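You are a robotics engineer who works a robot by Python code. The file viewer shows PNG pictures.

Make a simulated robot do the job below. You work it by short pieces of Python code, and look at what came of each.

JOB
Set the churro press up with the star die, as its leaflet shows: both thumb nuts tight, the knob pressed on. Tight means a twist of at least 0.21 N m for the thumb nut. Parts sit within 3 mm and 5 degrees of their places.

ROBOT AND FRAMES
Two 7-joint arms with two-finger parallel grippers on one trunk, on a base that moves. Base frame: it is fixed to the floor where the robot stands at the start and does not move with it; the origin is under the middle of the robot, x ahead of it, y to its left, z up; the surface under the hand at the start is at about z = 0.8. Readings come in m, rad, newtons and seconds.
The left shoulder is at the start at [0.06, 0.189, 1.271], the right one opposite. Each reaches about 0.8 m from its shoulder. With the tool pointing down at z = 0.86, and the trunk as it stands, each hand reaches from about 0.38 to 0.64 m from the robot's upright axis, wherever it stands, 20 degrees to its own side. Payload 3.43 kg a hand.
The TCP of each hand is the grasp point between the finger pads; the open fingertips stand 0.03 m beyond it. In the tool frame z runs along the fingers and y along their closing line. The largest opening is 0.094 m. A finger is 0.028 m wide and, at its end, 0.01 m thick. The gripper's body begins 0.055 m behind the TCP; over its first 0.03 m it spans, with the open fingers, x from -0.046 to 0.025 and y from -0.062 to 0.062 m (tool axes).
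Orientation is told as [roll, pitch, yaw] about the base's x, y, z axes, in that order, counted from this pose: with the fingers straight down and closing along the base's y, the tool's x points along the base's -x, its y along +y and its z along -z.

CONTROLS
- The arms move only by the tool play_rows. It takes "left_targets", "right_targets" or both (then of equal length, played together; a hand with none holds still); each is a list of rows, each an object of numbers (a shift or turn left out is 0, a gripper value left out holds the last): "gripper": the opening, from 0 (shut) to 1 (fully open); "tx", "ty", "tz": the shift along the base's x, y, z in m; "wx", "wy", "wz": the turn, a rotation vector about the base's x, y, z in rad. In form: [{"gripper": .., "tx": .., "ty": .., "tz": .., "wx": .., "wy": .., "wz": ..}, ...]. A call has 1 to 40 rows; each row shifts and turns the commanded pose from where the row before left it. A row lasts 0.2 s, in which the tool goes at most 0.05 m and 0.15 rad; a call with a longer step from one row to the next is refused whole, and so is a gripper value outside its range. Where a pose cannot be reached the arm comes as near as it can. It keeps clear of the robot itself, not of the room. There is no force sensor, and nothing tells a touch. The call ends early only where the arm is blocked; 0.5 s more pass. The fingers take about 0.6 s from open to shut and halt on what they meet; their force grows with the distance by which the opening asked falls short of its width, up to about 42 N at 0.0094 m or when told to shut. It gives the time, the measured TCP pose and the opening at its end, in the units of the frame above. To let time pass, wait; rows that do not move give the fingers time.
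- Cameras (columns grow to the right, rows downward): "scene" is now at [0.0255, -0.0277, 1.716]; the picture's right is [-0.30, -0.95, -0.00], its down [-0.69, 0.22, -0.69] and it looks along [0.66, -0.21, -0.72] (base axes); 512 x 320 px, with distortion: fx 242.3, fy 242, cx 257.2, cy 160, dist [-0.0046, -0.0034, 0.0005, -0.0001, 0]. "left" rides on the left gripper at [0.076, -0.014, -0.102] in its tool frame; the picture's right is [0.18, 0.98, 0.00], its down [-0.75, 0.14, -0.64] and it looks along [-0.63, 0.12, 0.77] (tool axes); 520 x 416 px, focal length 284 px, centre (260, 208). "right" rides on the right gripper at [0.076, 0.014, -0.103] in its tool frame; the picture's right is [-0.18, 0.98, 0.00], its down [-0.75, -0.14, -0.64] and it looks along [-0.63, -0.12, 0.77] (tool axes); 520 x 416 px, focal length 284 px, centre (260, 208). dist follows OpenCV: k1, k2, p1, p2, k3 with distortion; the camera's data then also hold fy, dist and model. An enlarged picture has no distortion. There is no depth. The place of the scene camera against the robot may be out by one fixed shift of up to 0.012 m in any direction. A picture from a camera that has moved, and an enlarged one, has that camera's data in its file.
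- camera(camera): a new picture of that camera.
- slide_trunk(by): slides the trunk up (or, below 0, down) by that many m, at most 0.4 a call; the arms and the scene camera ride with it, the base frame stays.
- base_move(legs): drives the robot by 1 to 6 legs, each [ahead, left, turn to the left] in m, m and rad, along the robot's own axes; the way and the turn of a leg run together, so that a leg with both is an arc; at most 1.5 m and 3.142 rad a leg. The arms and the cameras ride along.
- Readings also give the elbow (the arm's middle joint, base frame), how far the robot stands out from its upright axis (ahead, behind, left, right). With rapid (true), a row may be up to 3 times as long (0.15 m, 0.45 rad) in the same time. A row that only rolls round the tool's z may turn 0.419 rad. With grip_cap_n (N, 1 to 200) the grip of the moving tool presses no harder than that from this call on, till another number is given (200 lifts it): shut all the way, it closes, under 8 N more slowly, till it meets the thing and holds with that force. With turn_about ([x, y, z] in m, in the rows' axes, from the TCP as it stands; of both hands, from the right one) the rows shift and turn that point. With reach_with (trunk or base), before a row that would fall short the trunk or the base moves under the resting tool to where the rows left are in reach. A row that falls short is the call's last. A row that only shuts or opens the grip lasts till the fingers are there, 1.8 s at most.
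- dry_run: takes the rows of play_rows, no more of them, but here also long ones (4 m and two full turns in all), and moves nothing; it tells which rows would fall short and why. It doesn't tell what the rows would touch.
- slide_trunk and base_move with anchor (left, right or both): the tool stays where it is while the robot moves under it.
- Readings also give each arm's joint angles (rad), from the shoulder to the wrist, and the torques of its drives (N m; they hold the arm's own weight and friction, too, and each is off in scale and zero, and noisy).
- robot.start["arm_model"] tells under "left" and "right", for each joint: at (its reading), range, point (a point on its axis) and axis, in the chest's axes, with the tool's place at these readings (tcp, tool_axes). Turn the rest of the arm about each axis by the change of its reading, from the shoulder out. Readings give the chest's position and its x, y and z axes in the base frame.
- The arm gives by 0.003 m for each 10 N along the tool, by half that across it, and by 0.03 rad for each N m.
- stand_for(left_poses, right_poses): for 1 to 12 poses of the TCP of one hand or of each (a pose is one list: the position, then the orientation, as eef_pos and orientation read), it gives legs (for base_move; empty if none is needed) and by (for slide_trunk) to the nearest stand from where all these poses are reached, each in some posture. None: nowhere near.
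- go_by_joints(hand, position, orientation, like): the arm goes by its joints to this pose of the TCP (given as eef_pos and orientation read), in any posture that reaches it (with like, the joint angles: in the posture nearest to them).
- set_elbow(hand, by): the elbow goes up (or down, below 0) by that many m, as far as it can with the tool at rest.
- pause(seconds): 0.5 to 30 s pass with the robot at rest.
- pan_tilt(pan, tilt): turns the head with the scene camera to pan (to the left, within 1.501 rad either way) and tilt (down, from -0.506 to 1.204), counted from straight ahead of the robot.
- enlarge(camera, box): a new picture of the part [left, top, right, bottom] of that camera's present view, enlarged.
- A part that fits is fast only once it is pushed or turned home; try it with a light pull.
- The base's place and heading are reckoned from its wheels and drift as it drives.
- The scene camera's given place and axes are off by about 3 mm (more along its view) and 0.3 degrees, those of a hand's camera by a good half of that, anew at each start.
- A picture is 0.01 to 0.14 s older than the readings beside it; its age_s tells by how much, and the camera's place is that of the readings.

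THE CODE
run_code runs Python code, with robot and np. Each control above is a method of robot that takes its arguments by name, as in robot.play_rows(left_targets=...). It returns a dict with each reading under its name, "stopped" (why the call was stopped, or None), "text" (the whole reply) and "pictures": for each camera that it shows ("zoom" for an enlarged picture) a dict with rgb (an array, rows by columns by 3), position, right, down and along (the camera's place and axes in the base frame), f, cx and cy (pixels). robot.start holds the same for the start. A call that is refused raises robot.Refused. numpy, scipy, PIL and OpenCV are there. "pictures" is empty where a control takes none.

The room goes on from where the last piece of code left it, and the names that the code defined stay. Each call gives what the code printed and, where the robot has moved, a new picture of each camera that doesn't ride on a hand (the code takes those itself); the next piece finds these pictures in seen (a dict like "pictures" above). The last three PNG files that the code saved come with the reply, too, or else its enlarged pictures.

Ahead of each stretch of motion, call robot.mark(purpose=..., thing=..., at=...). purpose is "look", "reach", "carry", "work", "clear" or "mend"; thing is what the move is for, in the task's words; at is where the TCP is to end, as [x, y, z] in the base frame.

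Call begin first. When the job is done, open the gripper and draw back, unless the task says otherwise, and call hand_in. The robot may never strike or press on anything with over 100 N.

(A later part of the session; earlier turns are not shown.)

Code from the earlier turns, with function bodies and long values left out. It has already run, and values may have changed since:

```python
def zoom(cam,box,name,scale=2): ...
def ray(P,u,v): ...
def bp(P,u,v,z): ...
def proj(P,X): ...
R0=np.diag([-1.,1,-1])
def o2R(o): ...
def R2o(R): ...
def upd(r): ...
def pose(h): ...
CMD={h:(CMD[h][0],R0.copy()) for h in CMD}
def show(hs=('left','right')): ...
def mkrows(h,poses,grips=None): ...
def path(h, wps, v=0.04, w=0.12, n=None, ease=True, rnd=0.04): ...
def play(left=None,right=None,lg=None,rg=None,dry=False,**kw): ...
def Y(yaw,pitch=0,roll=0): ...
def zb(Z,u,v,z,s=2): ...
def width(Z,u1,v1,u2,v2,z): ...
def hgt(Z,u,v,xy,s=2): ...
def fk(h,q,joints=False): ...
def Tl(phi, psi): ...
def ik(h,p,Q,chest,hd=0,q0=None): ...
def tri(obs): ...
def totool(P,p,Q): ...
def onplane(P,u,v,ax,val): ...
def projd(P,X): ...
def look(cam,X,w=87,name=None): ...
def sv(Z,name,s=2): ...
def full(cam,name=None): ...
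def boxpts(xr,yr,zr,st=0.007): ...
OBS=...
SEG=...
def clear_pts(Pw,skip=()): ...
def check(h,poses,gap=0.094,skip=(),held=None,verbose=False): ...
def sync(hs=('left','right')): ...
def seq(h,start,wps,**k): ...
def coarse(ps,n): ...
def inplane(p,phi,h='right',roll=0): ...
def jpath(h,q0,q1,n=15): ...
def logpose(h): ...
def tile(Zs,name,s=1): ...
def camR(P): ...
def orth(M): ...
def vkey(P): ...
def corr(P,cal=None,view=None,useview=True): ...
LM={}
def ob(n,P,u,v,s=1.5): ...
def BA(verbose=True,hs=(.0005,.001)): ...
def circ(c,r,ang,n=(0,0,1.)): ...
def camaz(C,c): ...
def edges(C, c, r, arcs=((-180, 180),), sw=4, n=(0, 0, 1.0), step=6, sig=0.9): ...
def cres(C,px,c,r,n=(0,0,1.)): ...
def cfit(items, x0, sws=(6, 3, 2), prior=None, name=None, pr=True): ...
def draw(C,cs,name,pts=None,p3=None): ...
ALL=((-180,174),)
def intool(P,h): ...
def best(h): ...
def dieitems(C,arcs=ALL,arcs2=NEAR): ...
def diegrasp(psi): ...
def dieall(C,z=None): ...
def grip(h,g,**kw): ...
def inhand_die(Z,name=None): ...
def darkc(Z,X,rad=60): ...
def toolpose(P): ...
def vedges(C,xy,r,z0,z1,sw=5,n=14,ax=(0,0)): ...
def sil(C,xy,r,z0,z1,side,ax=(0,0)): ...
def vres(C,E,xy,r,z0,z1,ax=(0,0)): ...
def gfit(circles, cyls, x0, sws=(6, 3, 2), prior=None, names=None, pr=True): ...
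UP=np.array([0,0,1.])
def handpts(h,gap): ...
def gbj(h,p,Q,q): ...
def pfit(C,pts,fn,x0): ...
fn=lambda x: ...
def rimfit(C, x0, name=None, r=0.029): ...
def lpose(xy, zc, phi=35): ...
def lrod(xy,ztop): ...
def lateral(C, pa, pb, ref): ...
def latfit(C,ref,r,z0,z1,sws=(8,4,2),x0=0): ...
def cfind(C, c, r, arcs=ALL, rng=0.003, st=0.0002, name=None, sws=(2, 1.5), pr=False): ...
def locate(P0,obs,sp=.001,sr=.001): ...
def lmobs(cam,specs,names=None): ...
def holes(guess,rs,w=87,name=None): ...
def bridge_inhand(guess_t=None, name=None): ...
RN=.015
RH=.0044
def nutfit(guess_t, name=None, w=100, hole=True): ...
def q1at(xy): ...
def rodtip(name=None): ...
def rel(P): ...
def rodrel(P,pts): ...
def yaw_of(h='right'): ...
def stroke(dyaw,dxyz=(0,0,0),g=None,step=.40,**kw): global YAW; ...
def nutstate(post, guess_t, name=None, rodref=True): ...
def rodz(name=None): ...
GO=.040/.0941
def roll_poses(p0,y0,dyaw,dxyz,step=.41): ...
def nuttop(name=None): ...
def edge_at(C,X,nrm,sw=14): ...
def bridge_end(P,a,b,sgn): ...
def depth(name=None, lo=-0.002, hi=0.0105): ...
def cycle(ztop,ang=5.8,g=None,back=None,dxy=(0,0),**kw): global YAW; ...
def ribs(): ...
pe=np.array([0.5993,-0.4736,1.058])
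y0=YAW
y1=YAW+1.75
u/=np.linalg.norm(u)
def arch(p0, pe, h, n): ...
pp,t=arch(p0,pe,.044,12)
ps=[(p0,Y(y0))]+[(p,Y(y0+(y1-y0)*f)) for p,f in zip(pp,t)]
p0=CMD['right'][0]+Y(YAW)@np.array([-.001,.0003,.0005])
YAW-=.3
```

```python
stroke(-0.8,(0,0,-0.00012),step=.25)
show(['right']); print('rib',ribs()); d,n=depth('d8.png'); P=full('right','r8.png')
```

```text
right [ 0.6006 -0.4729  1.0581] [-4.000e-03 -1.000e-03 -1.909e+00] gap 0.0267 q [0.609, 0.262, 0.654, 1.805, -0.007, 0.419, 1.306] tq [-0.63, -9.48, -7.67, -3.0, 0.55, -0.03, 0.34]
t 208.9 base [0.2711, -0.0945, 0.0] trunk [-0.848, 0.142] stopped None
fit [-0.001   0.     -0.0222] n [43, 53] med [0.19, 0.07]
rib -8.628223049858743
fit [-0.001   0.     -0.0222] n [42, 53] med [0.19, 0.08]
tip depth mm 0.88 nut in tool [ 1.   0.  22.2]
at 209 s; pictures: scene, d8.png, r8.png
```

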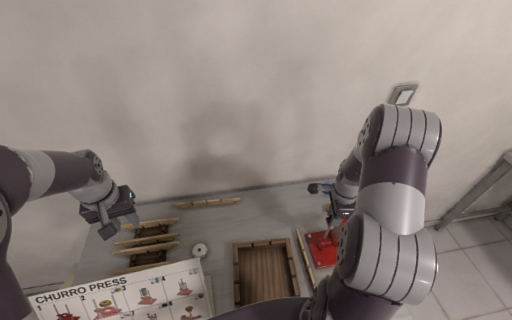

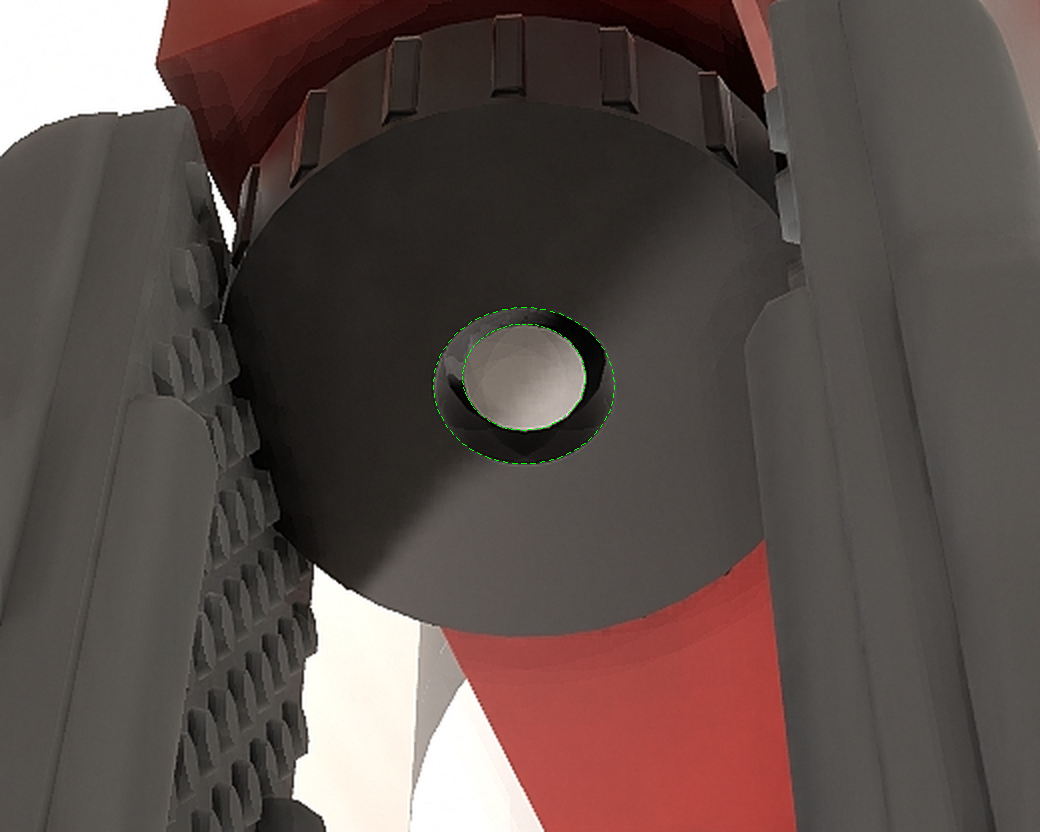

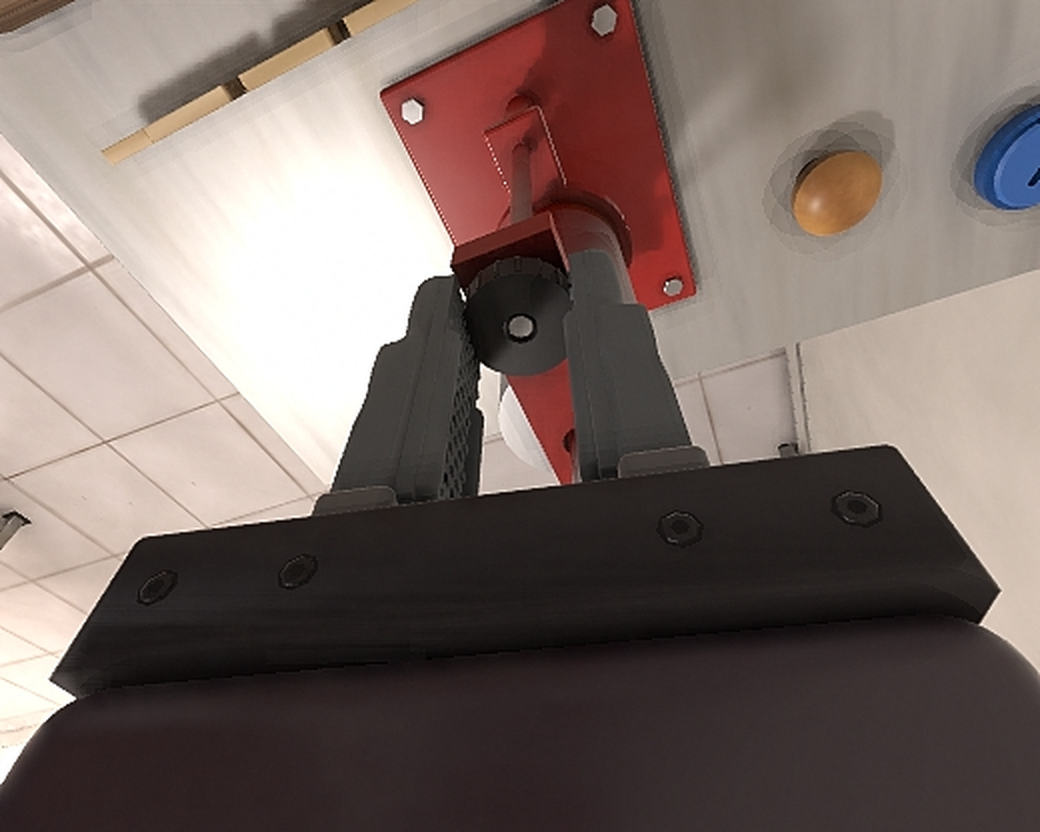

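```python
stroke(-0.45,(0,0,-0.00008),step=.25)
show(['right']); print('rib',ribs()); d,n=depth('d9.png'); P=full('right','r9.png')
```

```text
right [ 0.6005 -0.4728  1.0581] [ 0.    -0.003 -2.362] gap 0.0267 q [0.609, 0.26, 0.654, 1.806, -0.009, 0.419, 1.761] tq [-0.14, -10.31, -8.46, -3.75, 0.5, 0.12, 0.4]
t 209.6 base [0.2711, -0.0945, 0.0] trunk [-0.848, 0.142] stopped None
fit [-0.001   0.     -0.0222] n [43, 60] med [0.17, 0.1]
rib -7.934720956092726
fit [-0.001   0.     -0.0222] n [43, 60] med [0.16, 0.1]
tip depth mm 0.8 nut in tool [ 1.   0.  22.2]
at 210 s; pictures: scene, d9.png, r9.png
```

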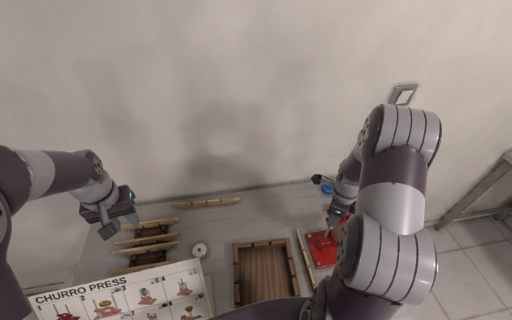

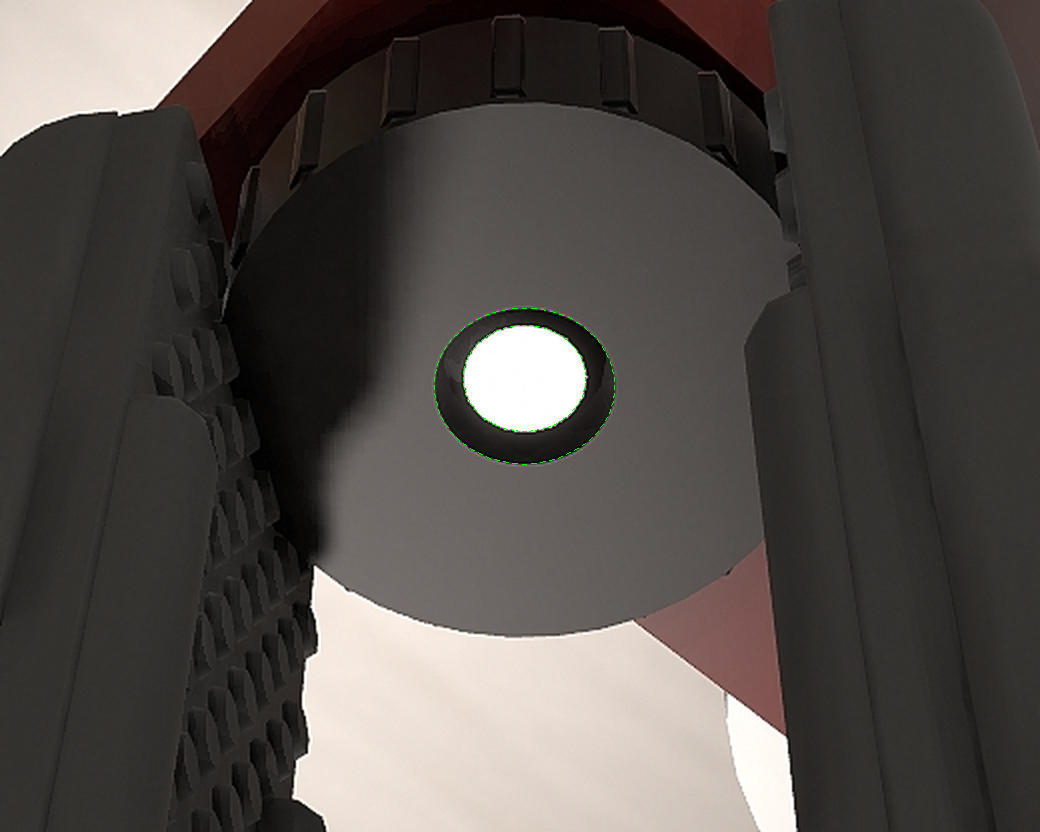

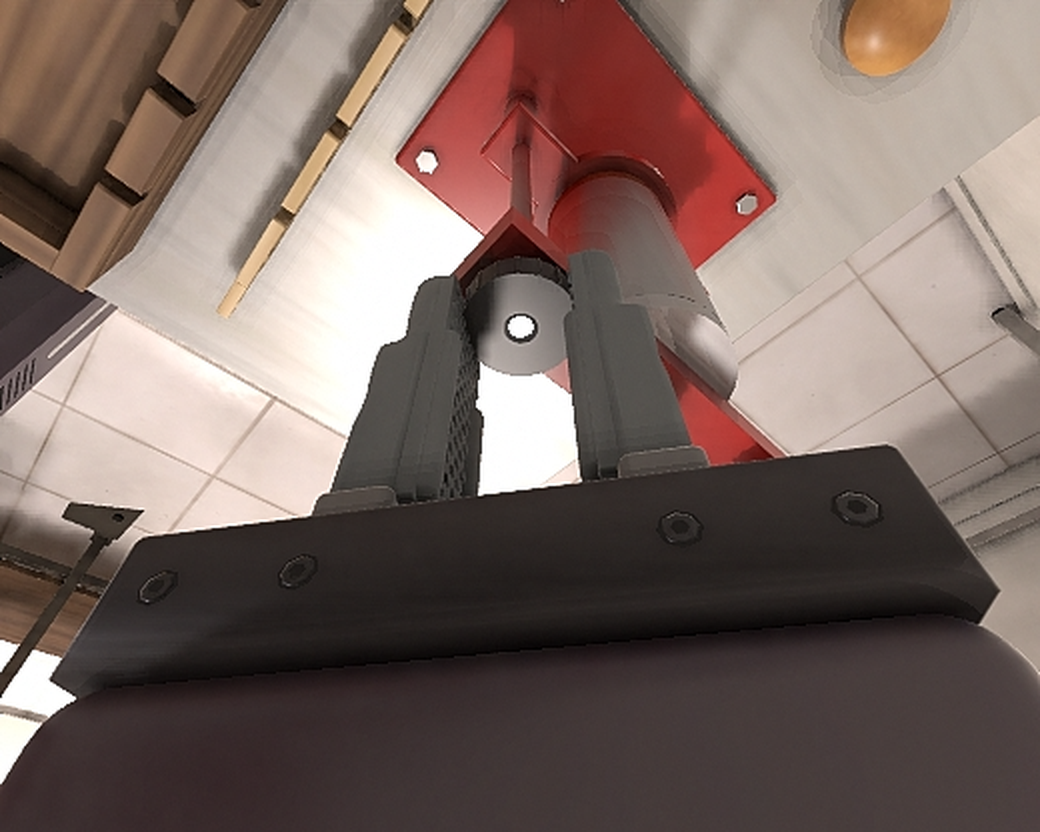

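```python
K=np.array([0.733,-0.598,0.83])
Zr=look('right',K,w=110,name='k_r.png'); Zs=look('scene',K,w=50,name='k_s.png')
print(OBS['knob'],OBS['blue'])
for yw in(-2.37,-2.8,-2.0):
    p0=CMD['right'][0]
    ps=path('right',[(p0+[0,0,.022],None),(p0+[.05,-.005,.03],None),((.725,-.57,1.02),Y(yw)),((.733,-.598,.93),None),((.733,-.598,.84),None)],v=.04)
    check('right',ps[3:],gap=.075,skip=('knob',))
    play(right=ps,dry=True)
```

```text
(0.733, -0.598, 0.024, 0.838) (0.847, -0.6425, 0.029, 0.821)
{'finger': (0.01, 'table', 8), 'carr': (0.05, 'rod', 1), 'body': (0.054, 'barrel', 4), 'wrist': (0.078, 'barrel', 8), 'cam': (0.089, 'wall', 5), 'fore': (0.042, 'rod', 8)} q end [0.66 1.5  0.24 0.69 0.   0.71 1.71]
every row is in reach
{'finger': (0.01, 'table', 9), 'carr': (0.058, 'nutA', 1), 'body': (0.06, 'rod', 1), 'wrist': (0.078, 'barrel', 9), 'cam': (0.072, 'wall', 6), 'fore': (0.042, 'rod', 9)} q end [0.66 1.5  0.24 0.69 0.   0.71 2.14]
every row is in reach
{'finger': (0.01, 'table', 8), 'carr': (0.042, 'rod', 1), 'body': (0.051, 'rod', 1), 'wrist': (0.078, 'barrel', 8), 'cam': (0.117, 'wall', 5), 'fore': (0.042, 'rod', 8)} q end [0.66 1.5  0.24 0.69 0.   0.71 1.34]
every row is in reach
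at 210 s; pictures: scene, k_r.png, k_s.png
```

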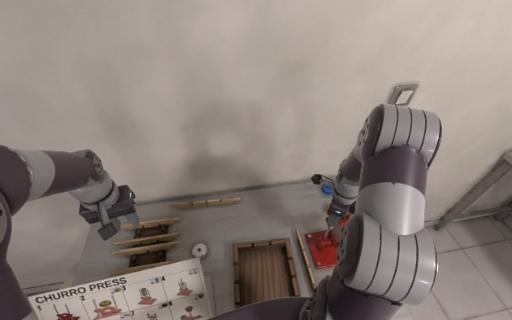

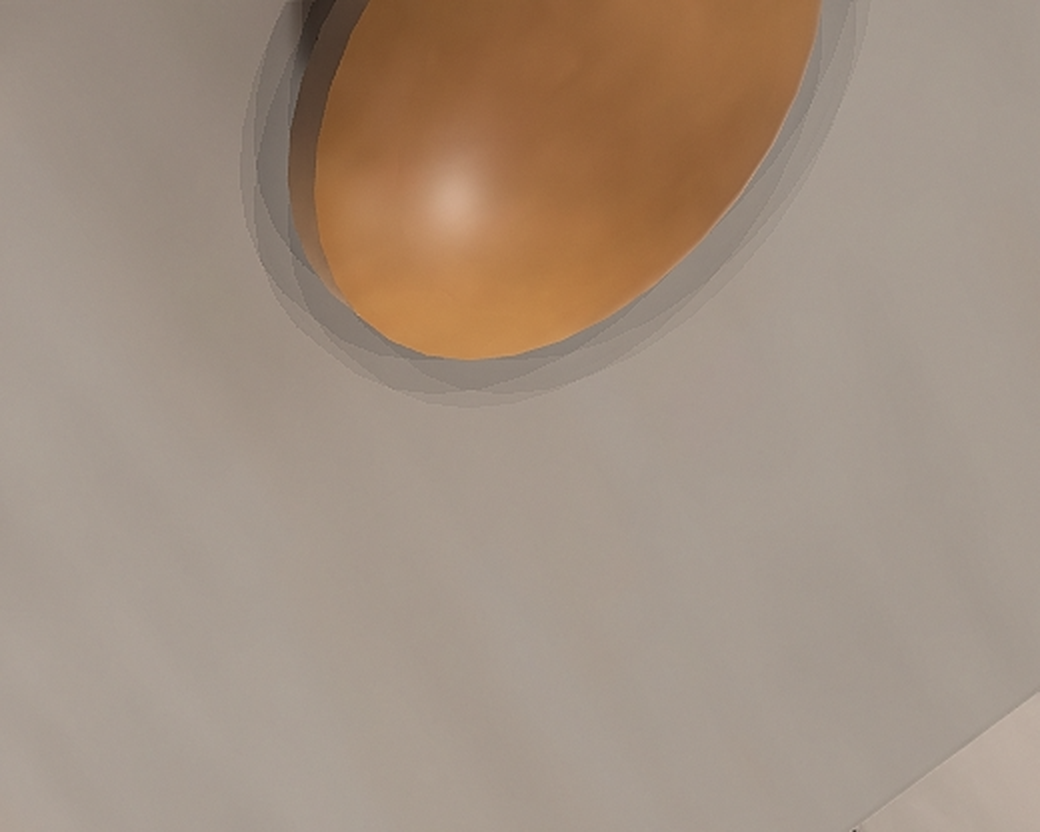

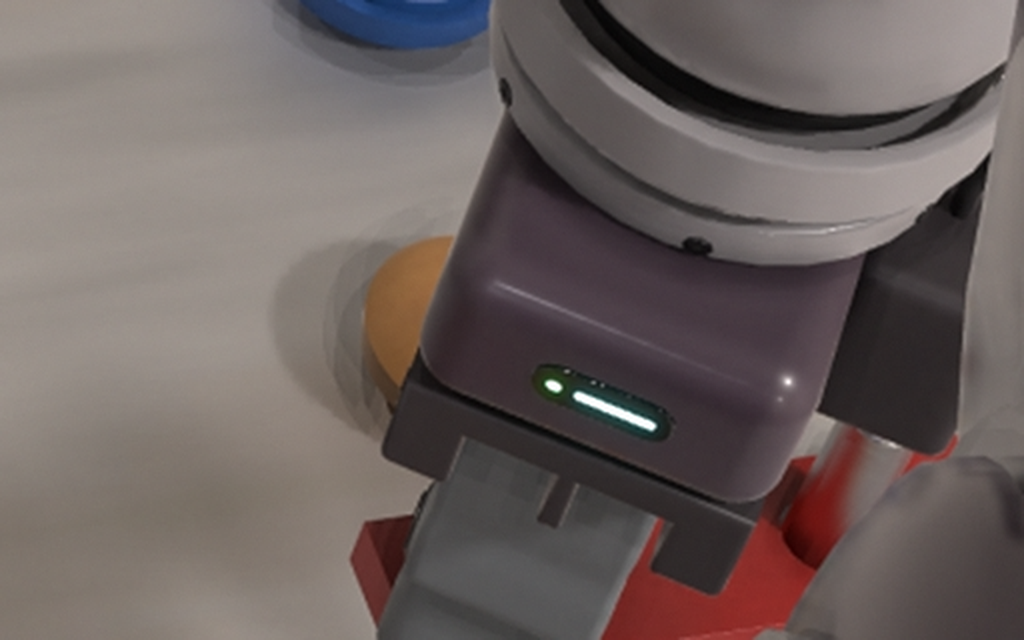

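```python
robot.mark(purpose='reach',thing='knob',at=[0.733,-0.598,0.84])
p0=CMD['right'][0].copy(); YK=YAW
ps=path('right',[(p0+[0,0,.018],None),(p0+[.012,0,.03],None),(p0+[.055,-.005,.032],None),(p0+[.10,-.04,.005],None),((.728,-.58,.99),None),((.733,-.598,.915),None)],v=.034)
ps=[(p0,Y(YAW))]+ps; rg=[GO]+[None]*(len(ps)-1); rg[5]=.6; rg[6]=.78
print(np.round([p for p,_ in ps],3))
check('right',ps[:5],gap=.04,skip=('knob','post1','bridge','barrel','nutA')); check('right',ps[5:],gap=.075,skip=('knob',))
play(right=ps,rg=rg); show(['right'])
Zr=look('right',K,w=120,name='k_r.png'); P=full('right','r10.png')
```

```text
[[ 0.6   -0.474  1.057]
 [ 0.6   -0.474  1.068]
 [ 0.613 -0.474  1.087]
 [ 0.644 -0.478  1.089]
 [ 0.669 -0.49   1.081]
 [ 0.691 -0.507  1.068]
 [ 0.705 -0.526  1.049]
 [ 0.714 -0.546  1.027]
 [ 0.722 -0.567  1.005]
 [ 0.729 -0.582  0.98 ]
 [ 0.731 -0.59   0.95 ]
 [ 0.732 -0.595  0.926]
 [ 0.733 -0.598  0.915]]
{'finger': (0.024, 'rod', 0), 'carr': (0.038, 'rod', 0), 'body': (0.053, 'rod', 0), 'wrist': (0.098, 'rod', 0), 'cam': (0.133, 'rod', 0), 'fore': (0.19, 'rod', 0)} q end [0.55 0.42 0.53 1.58 0.   0.62 1.83]
{'finger': (0.035, 'nutA', 0), 'carr': (0.054, 'barrel', 3), 'body': (0.054, 'barrel', 5), 'wrist': (0.077, 'barrel', 6), 'cam': (0.089, 'wall', 7), 'fore': (0.096, 'rod', 7)} q end [0.66 1.22 0.32 0.89 0.   0.71 1.71]
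!! right err [-0.0007  0.0028  0.002 ] None
right [ 0.7323 -0.5952  0.917 ] [-2.000e-03 -3.000e-03 -2.375e+00] gap 0.0733 q [0.658, 1.183, 0.349, 0.904, -0.005, 0.703, 1.719] tq [-0.28, -18.08, -9.76, -4.62, -0.12, -0.03, -0.02]
t 213.0 base [0.2711, -0.0945, 0.0] trunk [-0.848, 0.142] stopped None
at 213 s; pictures: scene, k_r.png, r10.png
```

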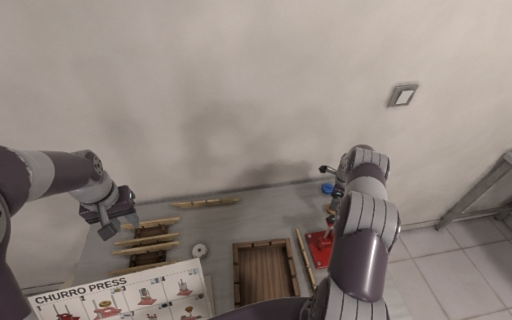

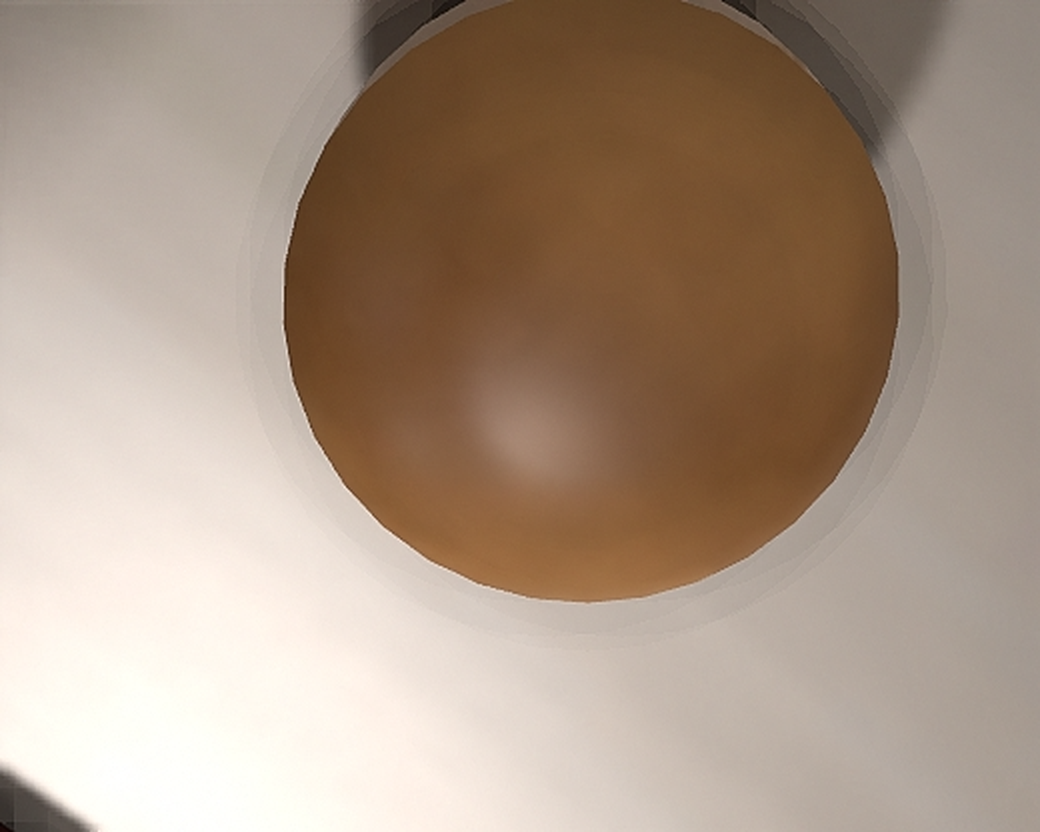

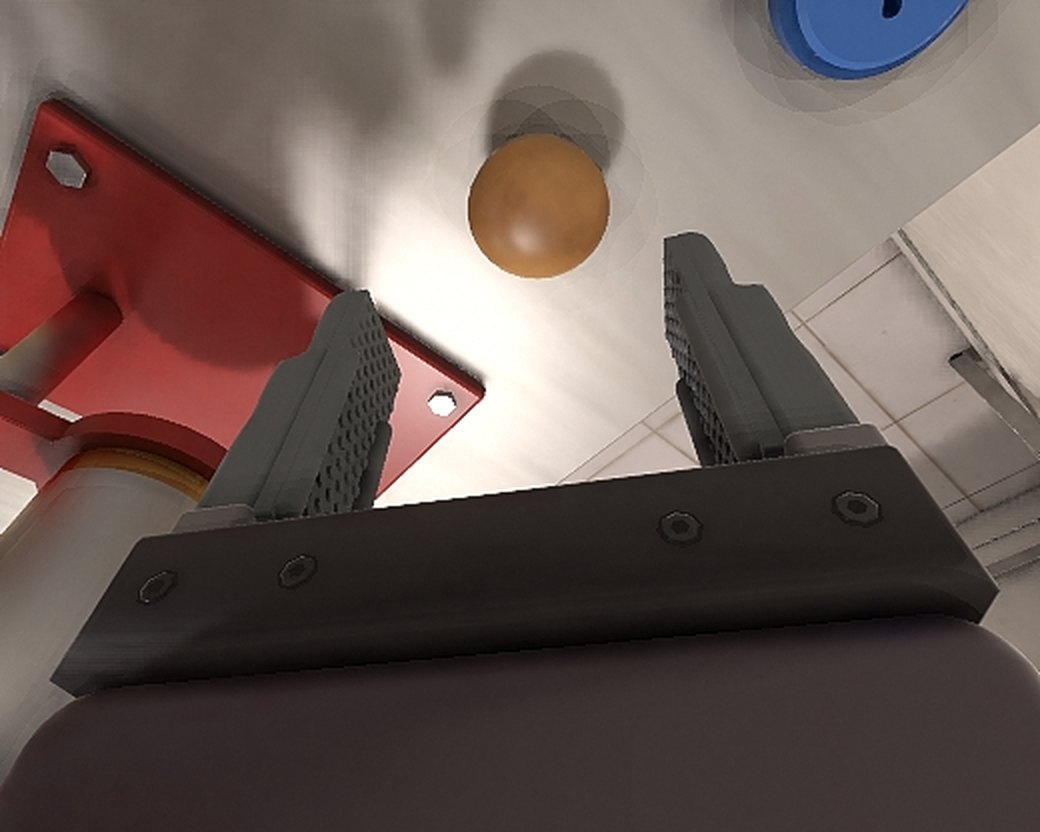

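```python
Zk=look('right',K+[0,0,-.008],w=130); Ck=corr(Zk,useview=False)
print(ALL)
for z in(.824,.828,.832):
    x=cfind(Ck,[.733,-.598,z],.0235,rng=.008,st=.0005)
    y=cfit([(Ck,lambda y:([y[0],y[1],z],y[2]),[(-100,100)])],[x[0],x[1],.0235],name='kfit.png' if z==.828 else None)
print(best('right')[0],CMD['right'][0])
```

```text
((-180, 174),)
fit [ 0.7393 -0.5999  0.0243] n [34] med [0.21]
fit [ 0.7405 -0.5989  0.0238] n [34] med [0.21]
fit [ 0.7417 -0.598   0.0233] n [34] med [0.21]
[ 0.73277442 -0.59722139  0.91546593] [ 0.733 -0.598  0.915]
at 213 s; pictures: kfit.png
```

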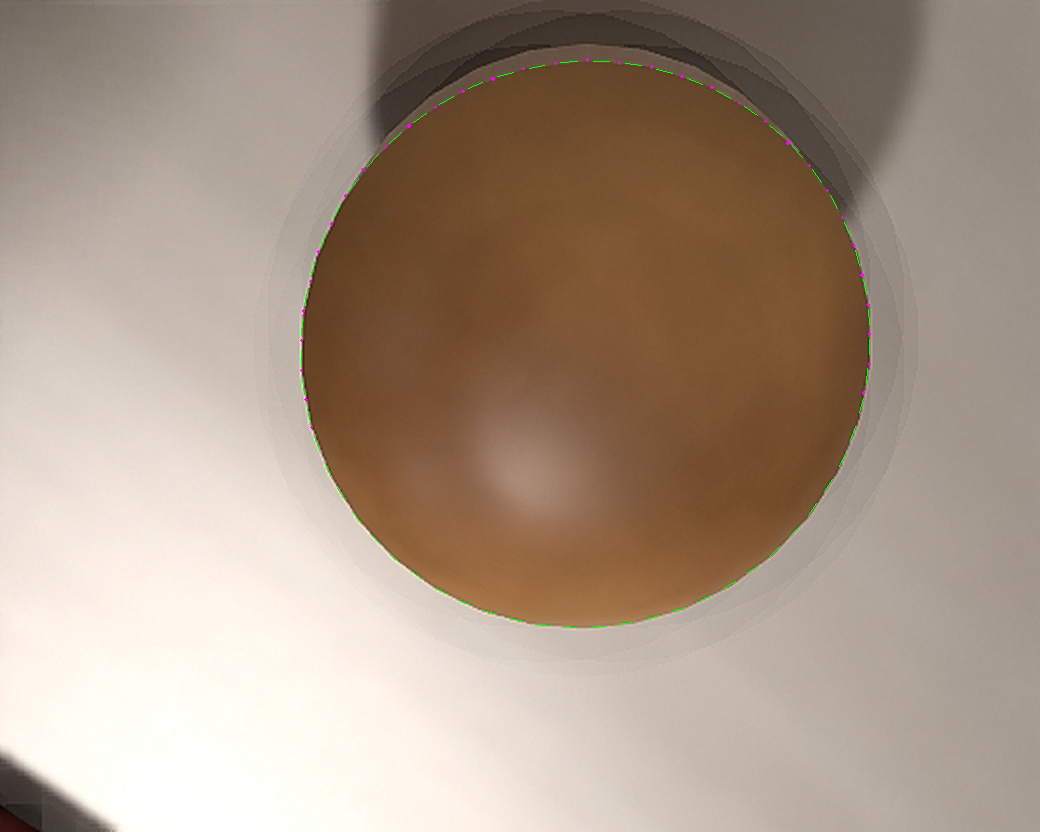

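```python
pg=np.array([.7405,-.5992,.837])
robot.mark(purpose='reach',thing='knob',at=pg.tolist())
ps=path('right',[((.740,-.599,.885),None),(pg,None)],v=.025)
check('right',ps,gap=.073,skip=('knob',))
play(right=ps); show(['right'])
Zk2=look('right',[.7405,-.599,.822],w=170,name='k2.png'); P=full('right','r11.png')
Ck2=corr(Zk2,useview=False)
x=cfind(Ck2,[.7405,-.599,.828],.0238,arcs=[(-100,100)],rng=.004,st=.0004)
y=cfit([(Ck,lambda y:(y[:3],y[3]),[(-100,100)]),(Ck2,lambda y:(y[:3],y[3]),[(-100,100)])],[x[0],x[1],.828,.0238],sws=(8,4,2),name=['_a.png','kfit2.png'])
print(best('right')[0],CMD['right'][0])
```

```text
{'finger': (0.007, 'table', 5), 'carr': (0.056, 'blue', 5), 'body': (0.061, 'barrel', 0), 'wrist': (0.079, 'barrel', 0), 'cam': (0.082, 'wall', 5), 'fore': (0.04, 'rod', 5)} q end [0.65 1.55 0.21 0.63 0.   0.75 1.72]
right [ 0.7397 -0.5978  0.8367] [-2.000e-03 -3.000e-03 -2.375e+00] gap 0.0733 q [0.653, 1.517, 0.234, 0.653, -0.003, 0.737, 1.724] tq [0.21, -17.68, -9.87, -5.1, -0.05, 0.01, -0.05]
t 214.6 base [0.2711, -0.0945, 0.0] trunk [-0.848, 0.142] stopped None
fit [ 0.741  -0.5981  0.8292  0.0233] n [14, 33] med [0.84, 0.17]
[ 0.73971163 -0.59939882  0.83706968] [ 0.7405 -0.5992  0.837 ]
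at 215 s; pictures: scene, r11.png, _a.png, kfit2.png
```

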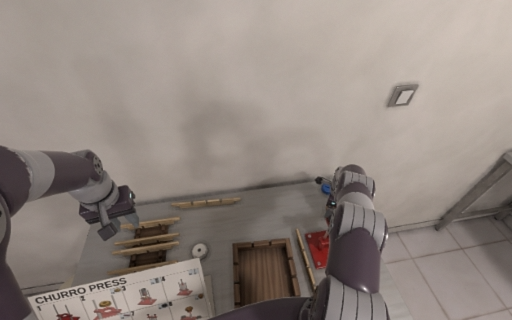

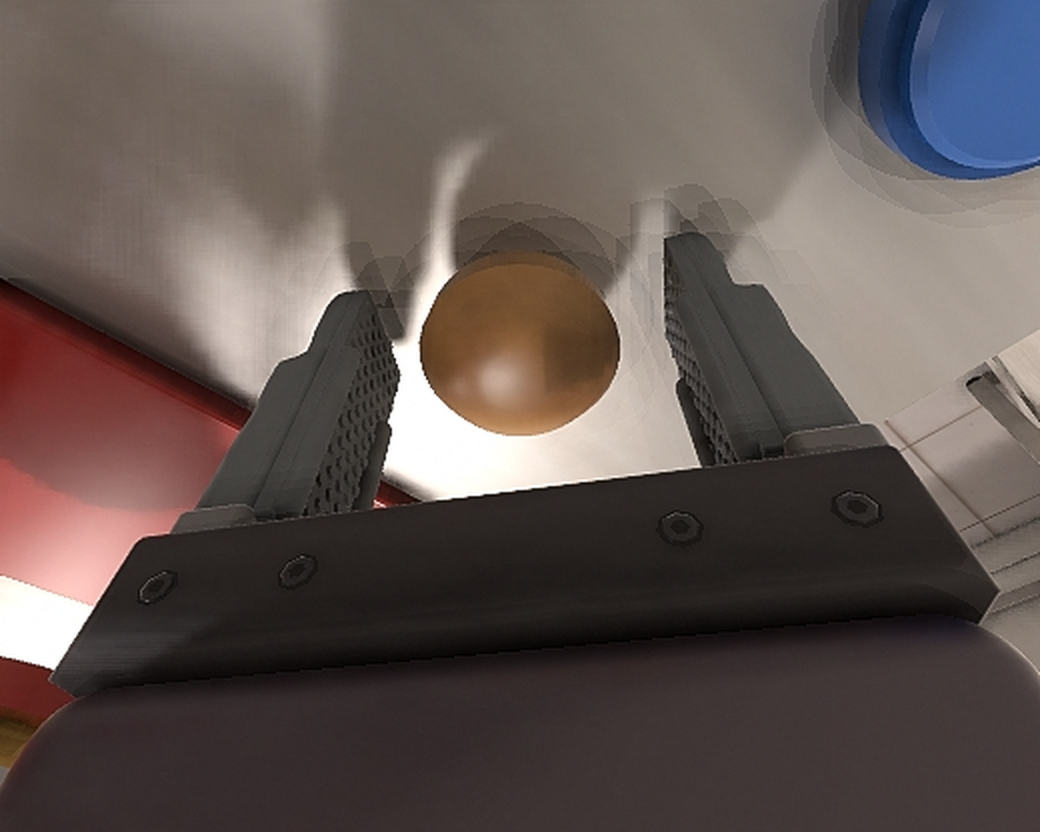

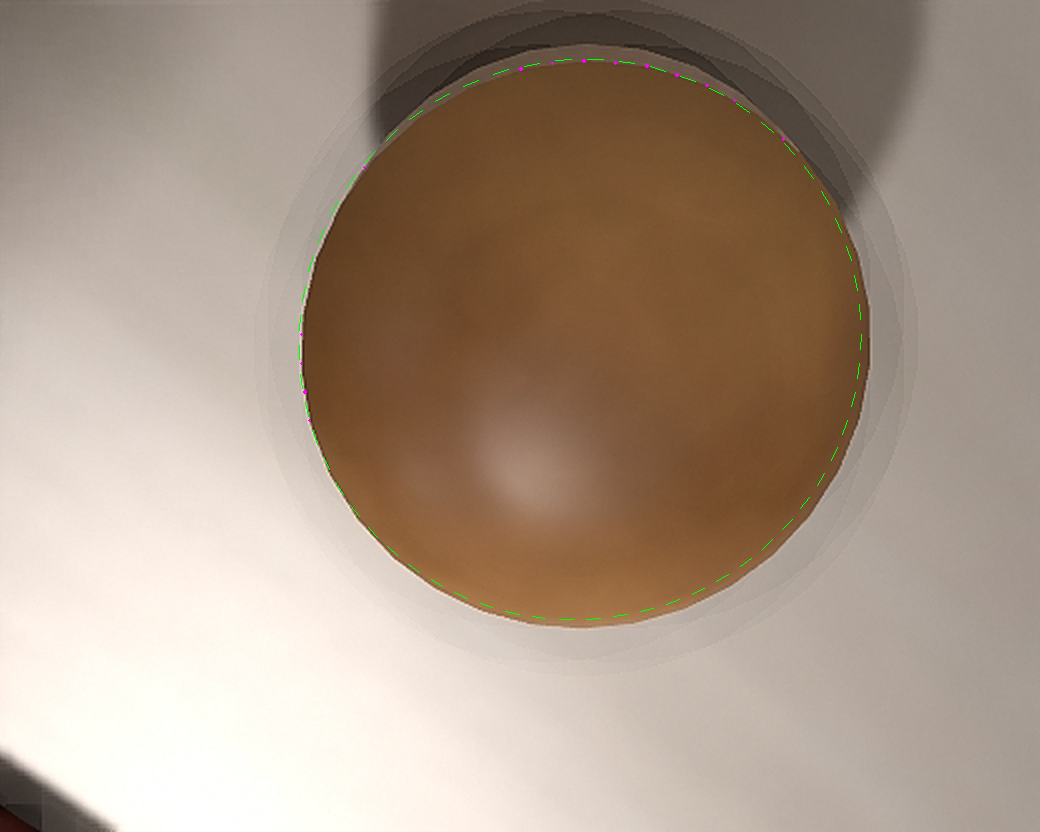

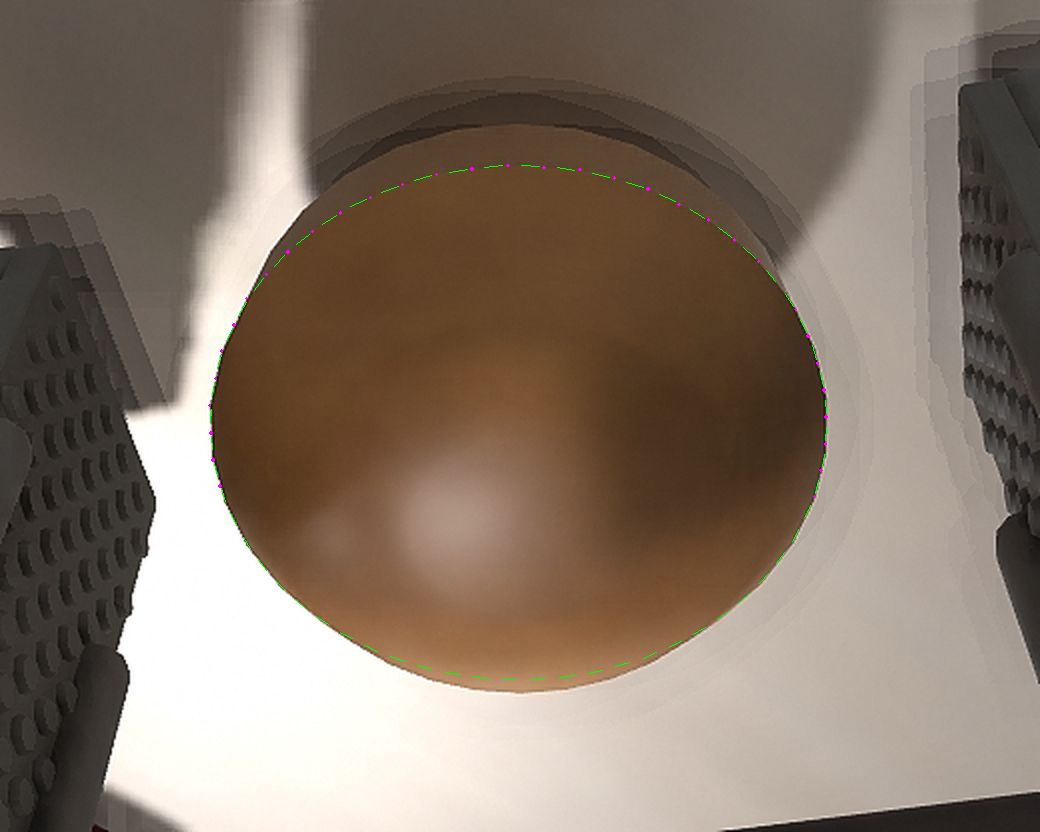

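```python
for z in(.824,.826,.828,.830):
    o=[]
    for C,x0 in((Ck,np.array([.7405,-.5989])+(z-.828)*np.array([.3,.24])),(Ck2,np.array([.741,-.5981])+(z-.8292)*np.array([.5,.4]))):
        y=cfit([(C,lambda y:([y[0],y[1],z],y[2]),[(-100,100)])],[x0[0],x0[1],.0238-(z-.828)*.13],sws=(6,3,2),pr=False); o.append(y)
    print(z,np.round(o,4).tolist())
def knobfit(g,r,name=None,arcs=[(-100,100)],w=170):
    pb,Qb=best('right'); P=look('right',pb+Qb@(g+[0,0,.004]),w=w); T=intool(P,'right'); W=dict(T)
    for k in('position','right','down','along'): W[k]=R0@T[k]
    x=cfind(W,R0@g,r,arcs=arcs,rng=.004,st=.0004)
    y=cfit([(W,lambda y:(y[:3],r),arcs)],x,sws=(6,3,2),name=name); return R0.T@y,W
for r in(.0235,.024): print(r,knobfit(np.array([0,0,.009]),r)[0].round(4))
```

```text
0.824 [[0.7393, -0.5999, 0.0243], [0.738, -0.6, 0.0244]]
0.826 [[0.7399, -0.5994, 0.024], [0.7391, -0.5993, 0.024]]
0.828 [[0.7405, -0.5989, 0.0238], [0.7403, -0.5985, 0.0236]]
0.83 [[0.7411, -0.5985, 0.0235], [0.7414, -0.5978, 0.0232]]
fit [-0.0013 -0.0002 -0.0086] n [32] med [0.24]
0.0235 [ 0.0013 -0.0002  0.0086]
fit [-0.0041  0.0019 -0.0078] n [26] med [0.4]
0.024 [0.0041 0.0019 0.0078]
at 215 s; pictures: 709_zoom.png, 712_zoom.png
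```

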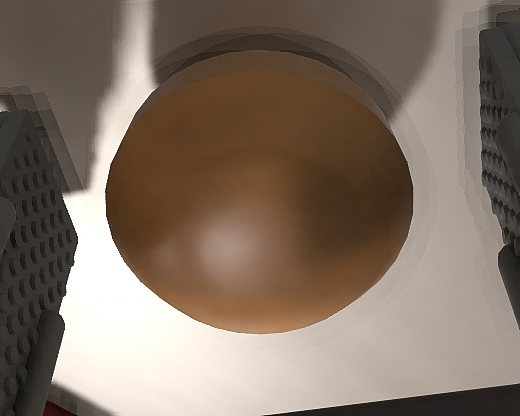

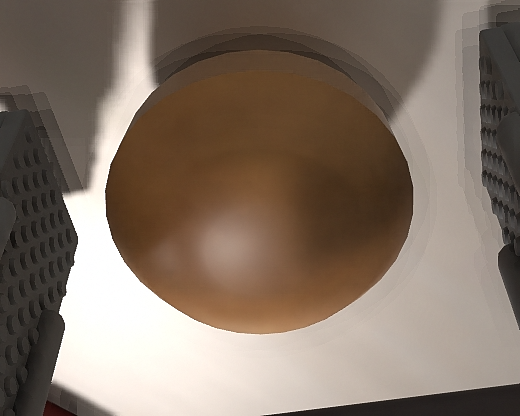

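```python
RK=.024
print(knobfit(np.array([0,0,.011]),RK)[0].round(4))
robot.mark(purpose='carry',thing='knob',at=[0.5916,-0.5287,1.096])
grip('right',0)
k0,_=knobfit(np.array([0,0,.011]),RK,name='k3.png'); print('knob in tool',k0.round(4))
a=np.linspace(0,6.28,24); heldK=np.vstack([np.c_[r*np.cos(a),r*np.sin(a),np.full(24,z)] for r,z in((.024,.011),(.021,.021),(.014,.037),(0,.037))])
ph=np.array([.5922,-.5300,1.143])
ps=path('right',[((.739,-.5985,.90),None),((.728,-.593,1.02),None),((.70,-.58,1.10),None),((.65,-.557,1.143),None),(ph,None)],v=.04)
print(np.round([p for p,_ in ps],3))
check('right',ps[2:],gap=.048,skip=('knob',),held=heldK)
play(right=ps,dry=True)
```

```text
fit [ 0.0003 -0.0005 -0.011 ] n [33] med [0.22]
[-0.0003 -0.0005  0.011 ]
gap 0.0454 None
fit [-0.0004  0.0002 -0.0091] n [20] med [0.2]
knob in tool [0.0004 0.0002 0.0091]
[[ 0.74  -0.599  0.849]
 [ 0.74  -0.599  0.878]
 [ 0.738 -0.598  0.914]
 [ 0.735 -0.596  0.949]
 [ 0.731 -0.595  0.985]
 [ 0.728 -0.593  1.02 ]
 [ 0.716 -0.588  1.053]
 [ 0.705 -0.582  1.087]
 [ 0.685 -0.573  1.113]
 [ 0.659 -0.561  1.135]
 [ 0.629 -0.547  1.143]
 [ 0.604 -0.535  1.143]
 [ 0.592 -0.53   1.143]]
{'finger': (0.054, 'rod', 8), 'carr': (0.074, 'barrel', 2), 'body': (0.061, 'barrel', 1), 'wrist': (0.082, 'barrel', 0), 'cam': (0.084, 'wall', 0), 'held': (0.047, 'rod', 9), 'fore': (0.097, 'rod', 0)} q end [0.75 0.2  0.48 1.75 0.   0.7  1.62]
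every row is in reach
at 216 s; pictures: scene, k3.png
```

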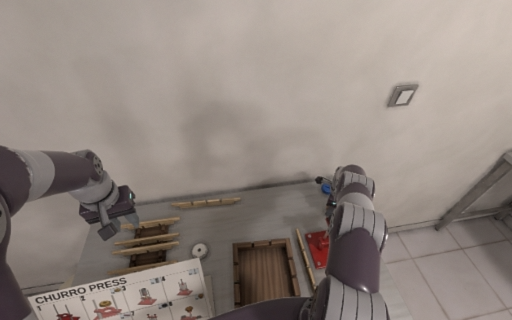

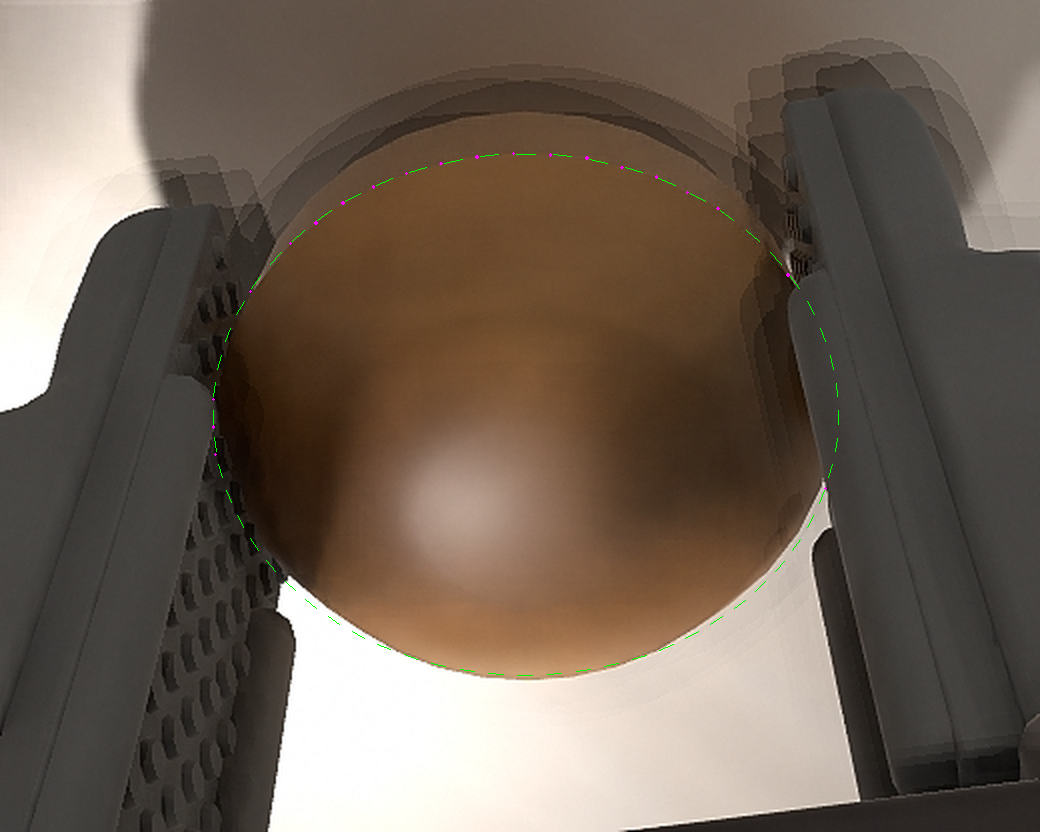

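```python
play(right=ps); show(['right'])
P=full('right','r12.png')
Zh=look('right',CMD['right'][0]+[0,0,-.04],w=200,name='k4.png')
```

```text
right [ 0.591  -0.5291  1.1442] [-0.004 -0.003 -2.375] gap 0.0454 q [0.75, 0.173, 0.518, 1.735, -0.005, 0.716, 1.625] tq [-0.63, -10.05, -9.22, -5.15, -0.14, 0.09, 0.01]
t 218.5 base [0.2711, -0.0945, 0.0] trunk [-0.848, 0.142] stopped None
at 219 s; pictures: scene, r12.png, k4.png
```

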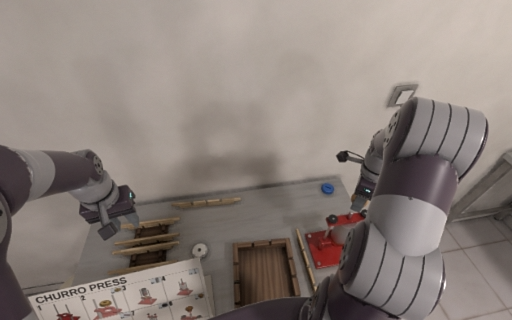

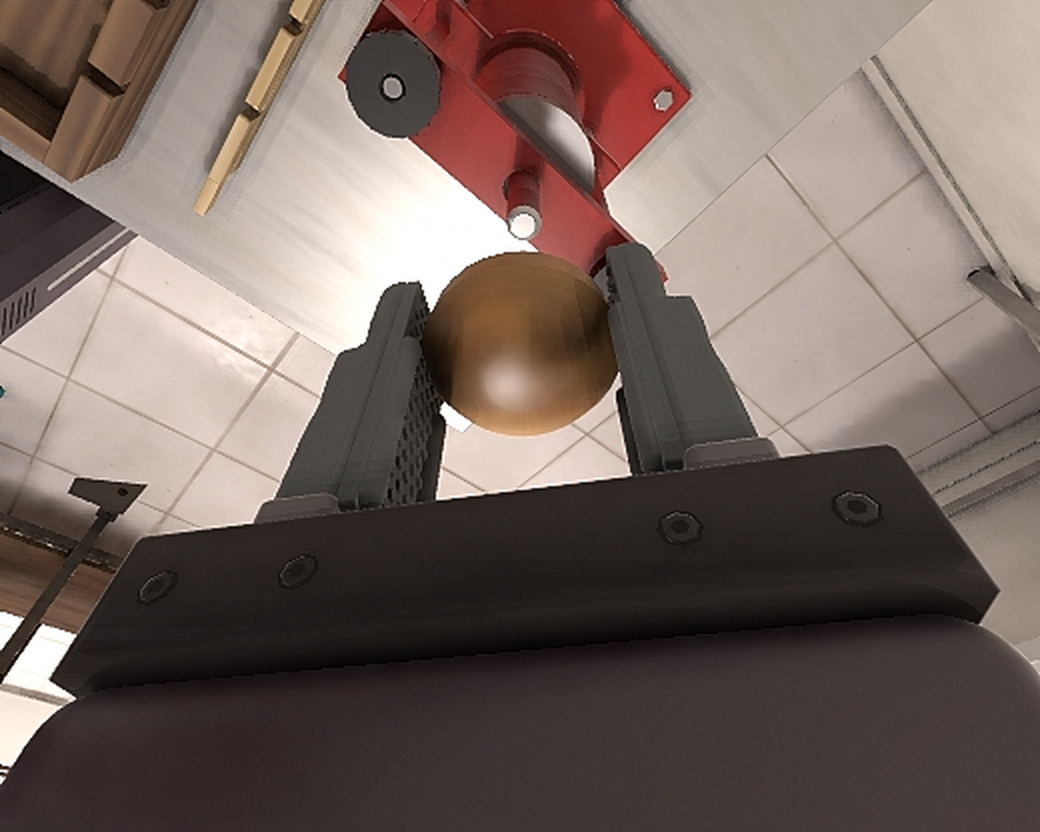

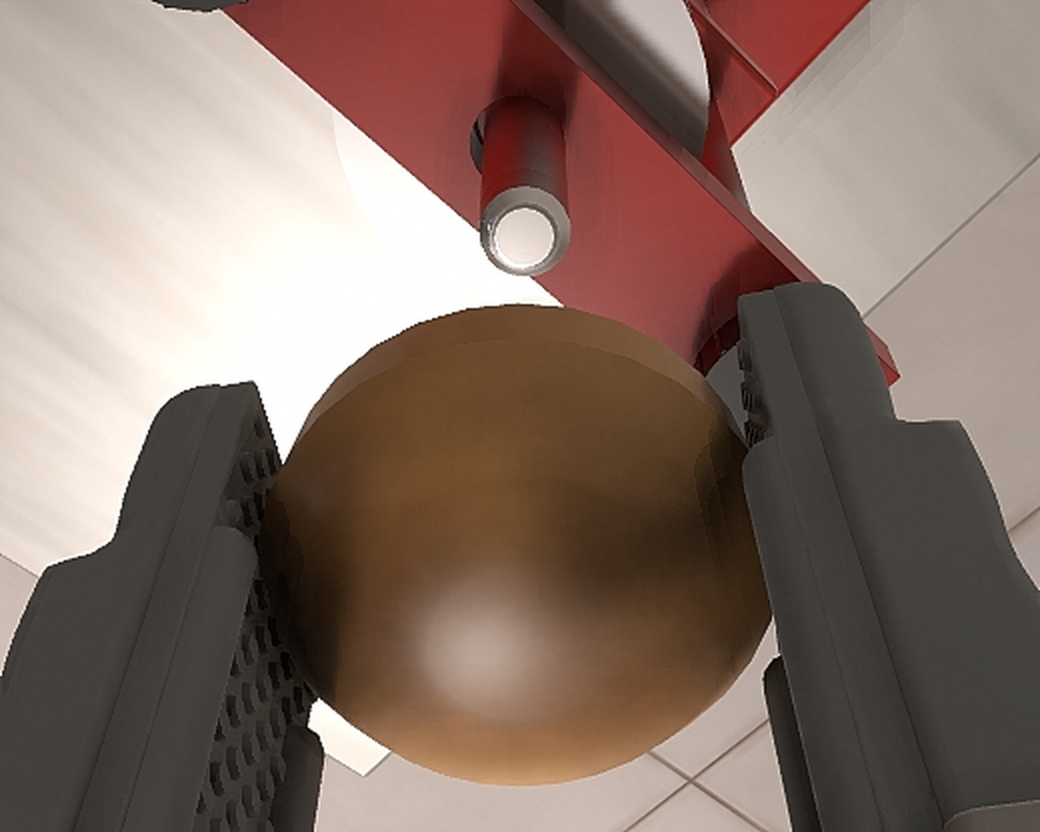

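```python
def toolview(g,w):
    pb,Qb=best('right'); P=look('right',pb+Qb@np.array(g),w=w); T=intool(P,'right'); W=dict(T)
    for k in('position','right','down','along'): W[k]=R0@T[k]
    return W
pb,Qb=best('right'); print(pb, Qb.T@UP)
gn=Qb.T@(np.array([.5983,-.4728,1.0365])-pb); Wn=toolview(gn,90)
x=cfind(Wn,R0@gn,RH,rng=.004,sws=(3,2)); yn=R0.T@cfit([(Wn,lambda y:(y[:3],RN),ALL),(Wn,lambda y:(y[:3],RH),ALL)],x,name='n1.png'); print('nut1 in tool',yn.round(4),'pred',gn.round(4))
gr=Qb.T@(LM['rod']-pb); Wr=toolview(gr+[0,0,.012],87); print('rod pred',gr.round(4))
x=cfind(Wr,R0@gr,.004,rng=.003,sws=(3,2),name='rod1.png'); print('rod flat',(R0.T@x).round(4))
y=cfit([(Wr,lambda y:([y[0],y[1],x[2]],y[2]),ALL),(Wr,lambda y:([y[0],y[1],x[2]-y[3]],y[4]),ALL)],[x[0],x[1],.004,.003,.006],sws=(6,4,2),name='rod2.png')
Wk=toolview([0,0,.015],170)
yk=cfit([(Wk,lambda y:([y[0],y[1],-.011],RK),[(-55,55)])],(R0@np.array([-.0003,0,.011]))[:2],sws=(4,3,2),name='k5.png'); print('knob',R0.T@np.r_[yk,-.011])
```

```text
[ 0.59097591 -0.53043641  1.14407699] [-3.53581003e-03 -4.71396489e-04 -9.99993638e-01]
fit [-0.0461 -0.0343 -0.1077] n [52, 56] med [0.2, 0.18]
nut1 in tool [ 0.0461 -0.0343  0.1077] pred [ 0.0457 -0.0363  0.1074]
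rod pred [ 0.0021 -0.0006  0.0853]
rod flat [0.0027 0.0016 0.0853]
fit [-0.0024  0.0011  0.0038  0.0036  0.0054] n [60, 35] med [0.25, 0.48]
fit [0.0004 0.    ] n [13] med [0.1]
knob [-4.14082076e-04  3.49499543e-05  1.10000000e-02]
at 219 s; pictures: rod1.png, rod2.png, k5.png
```

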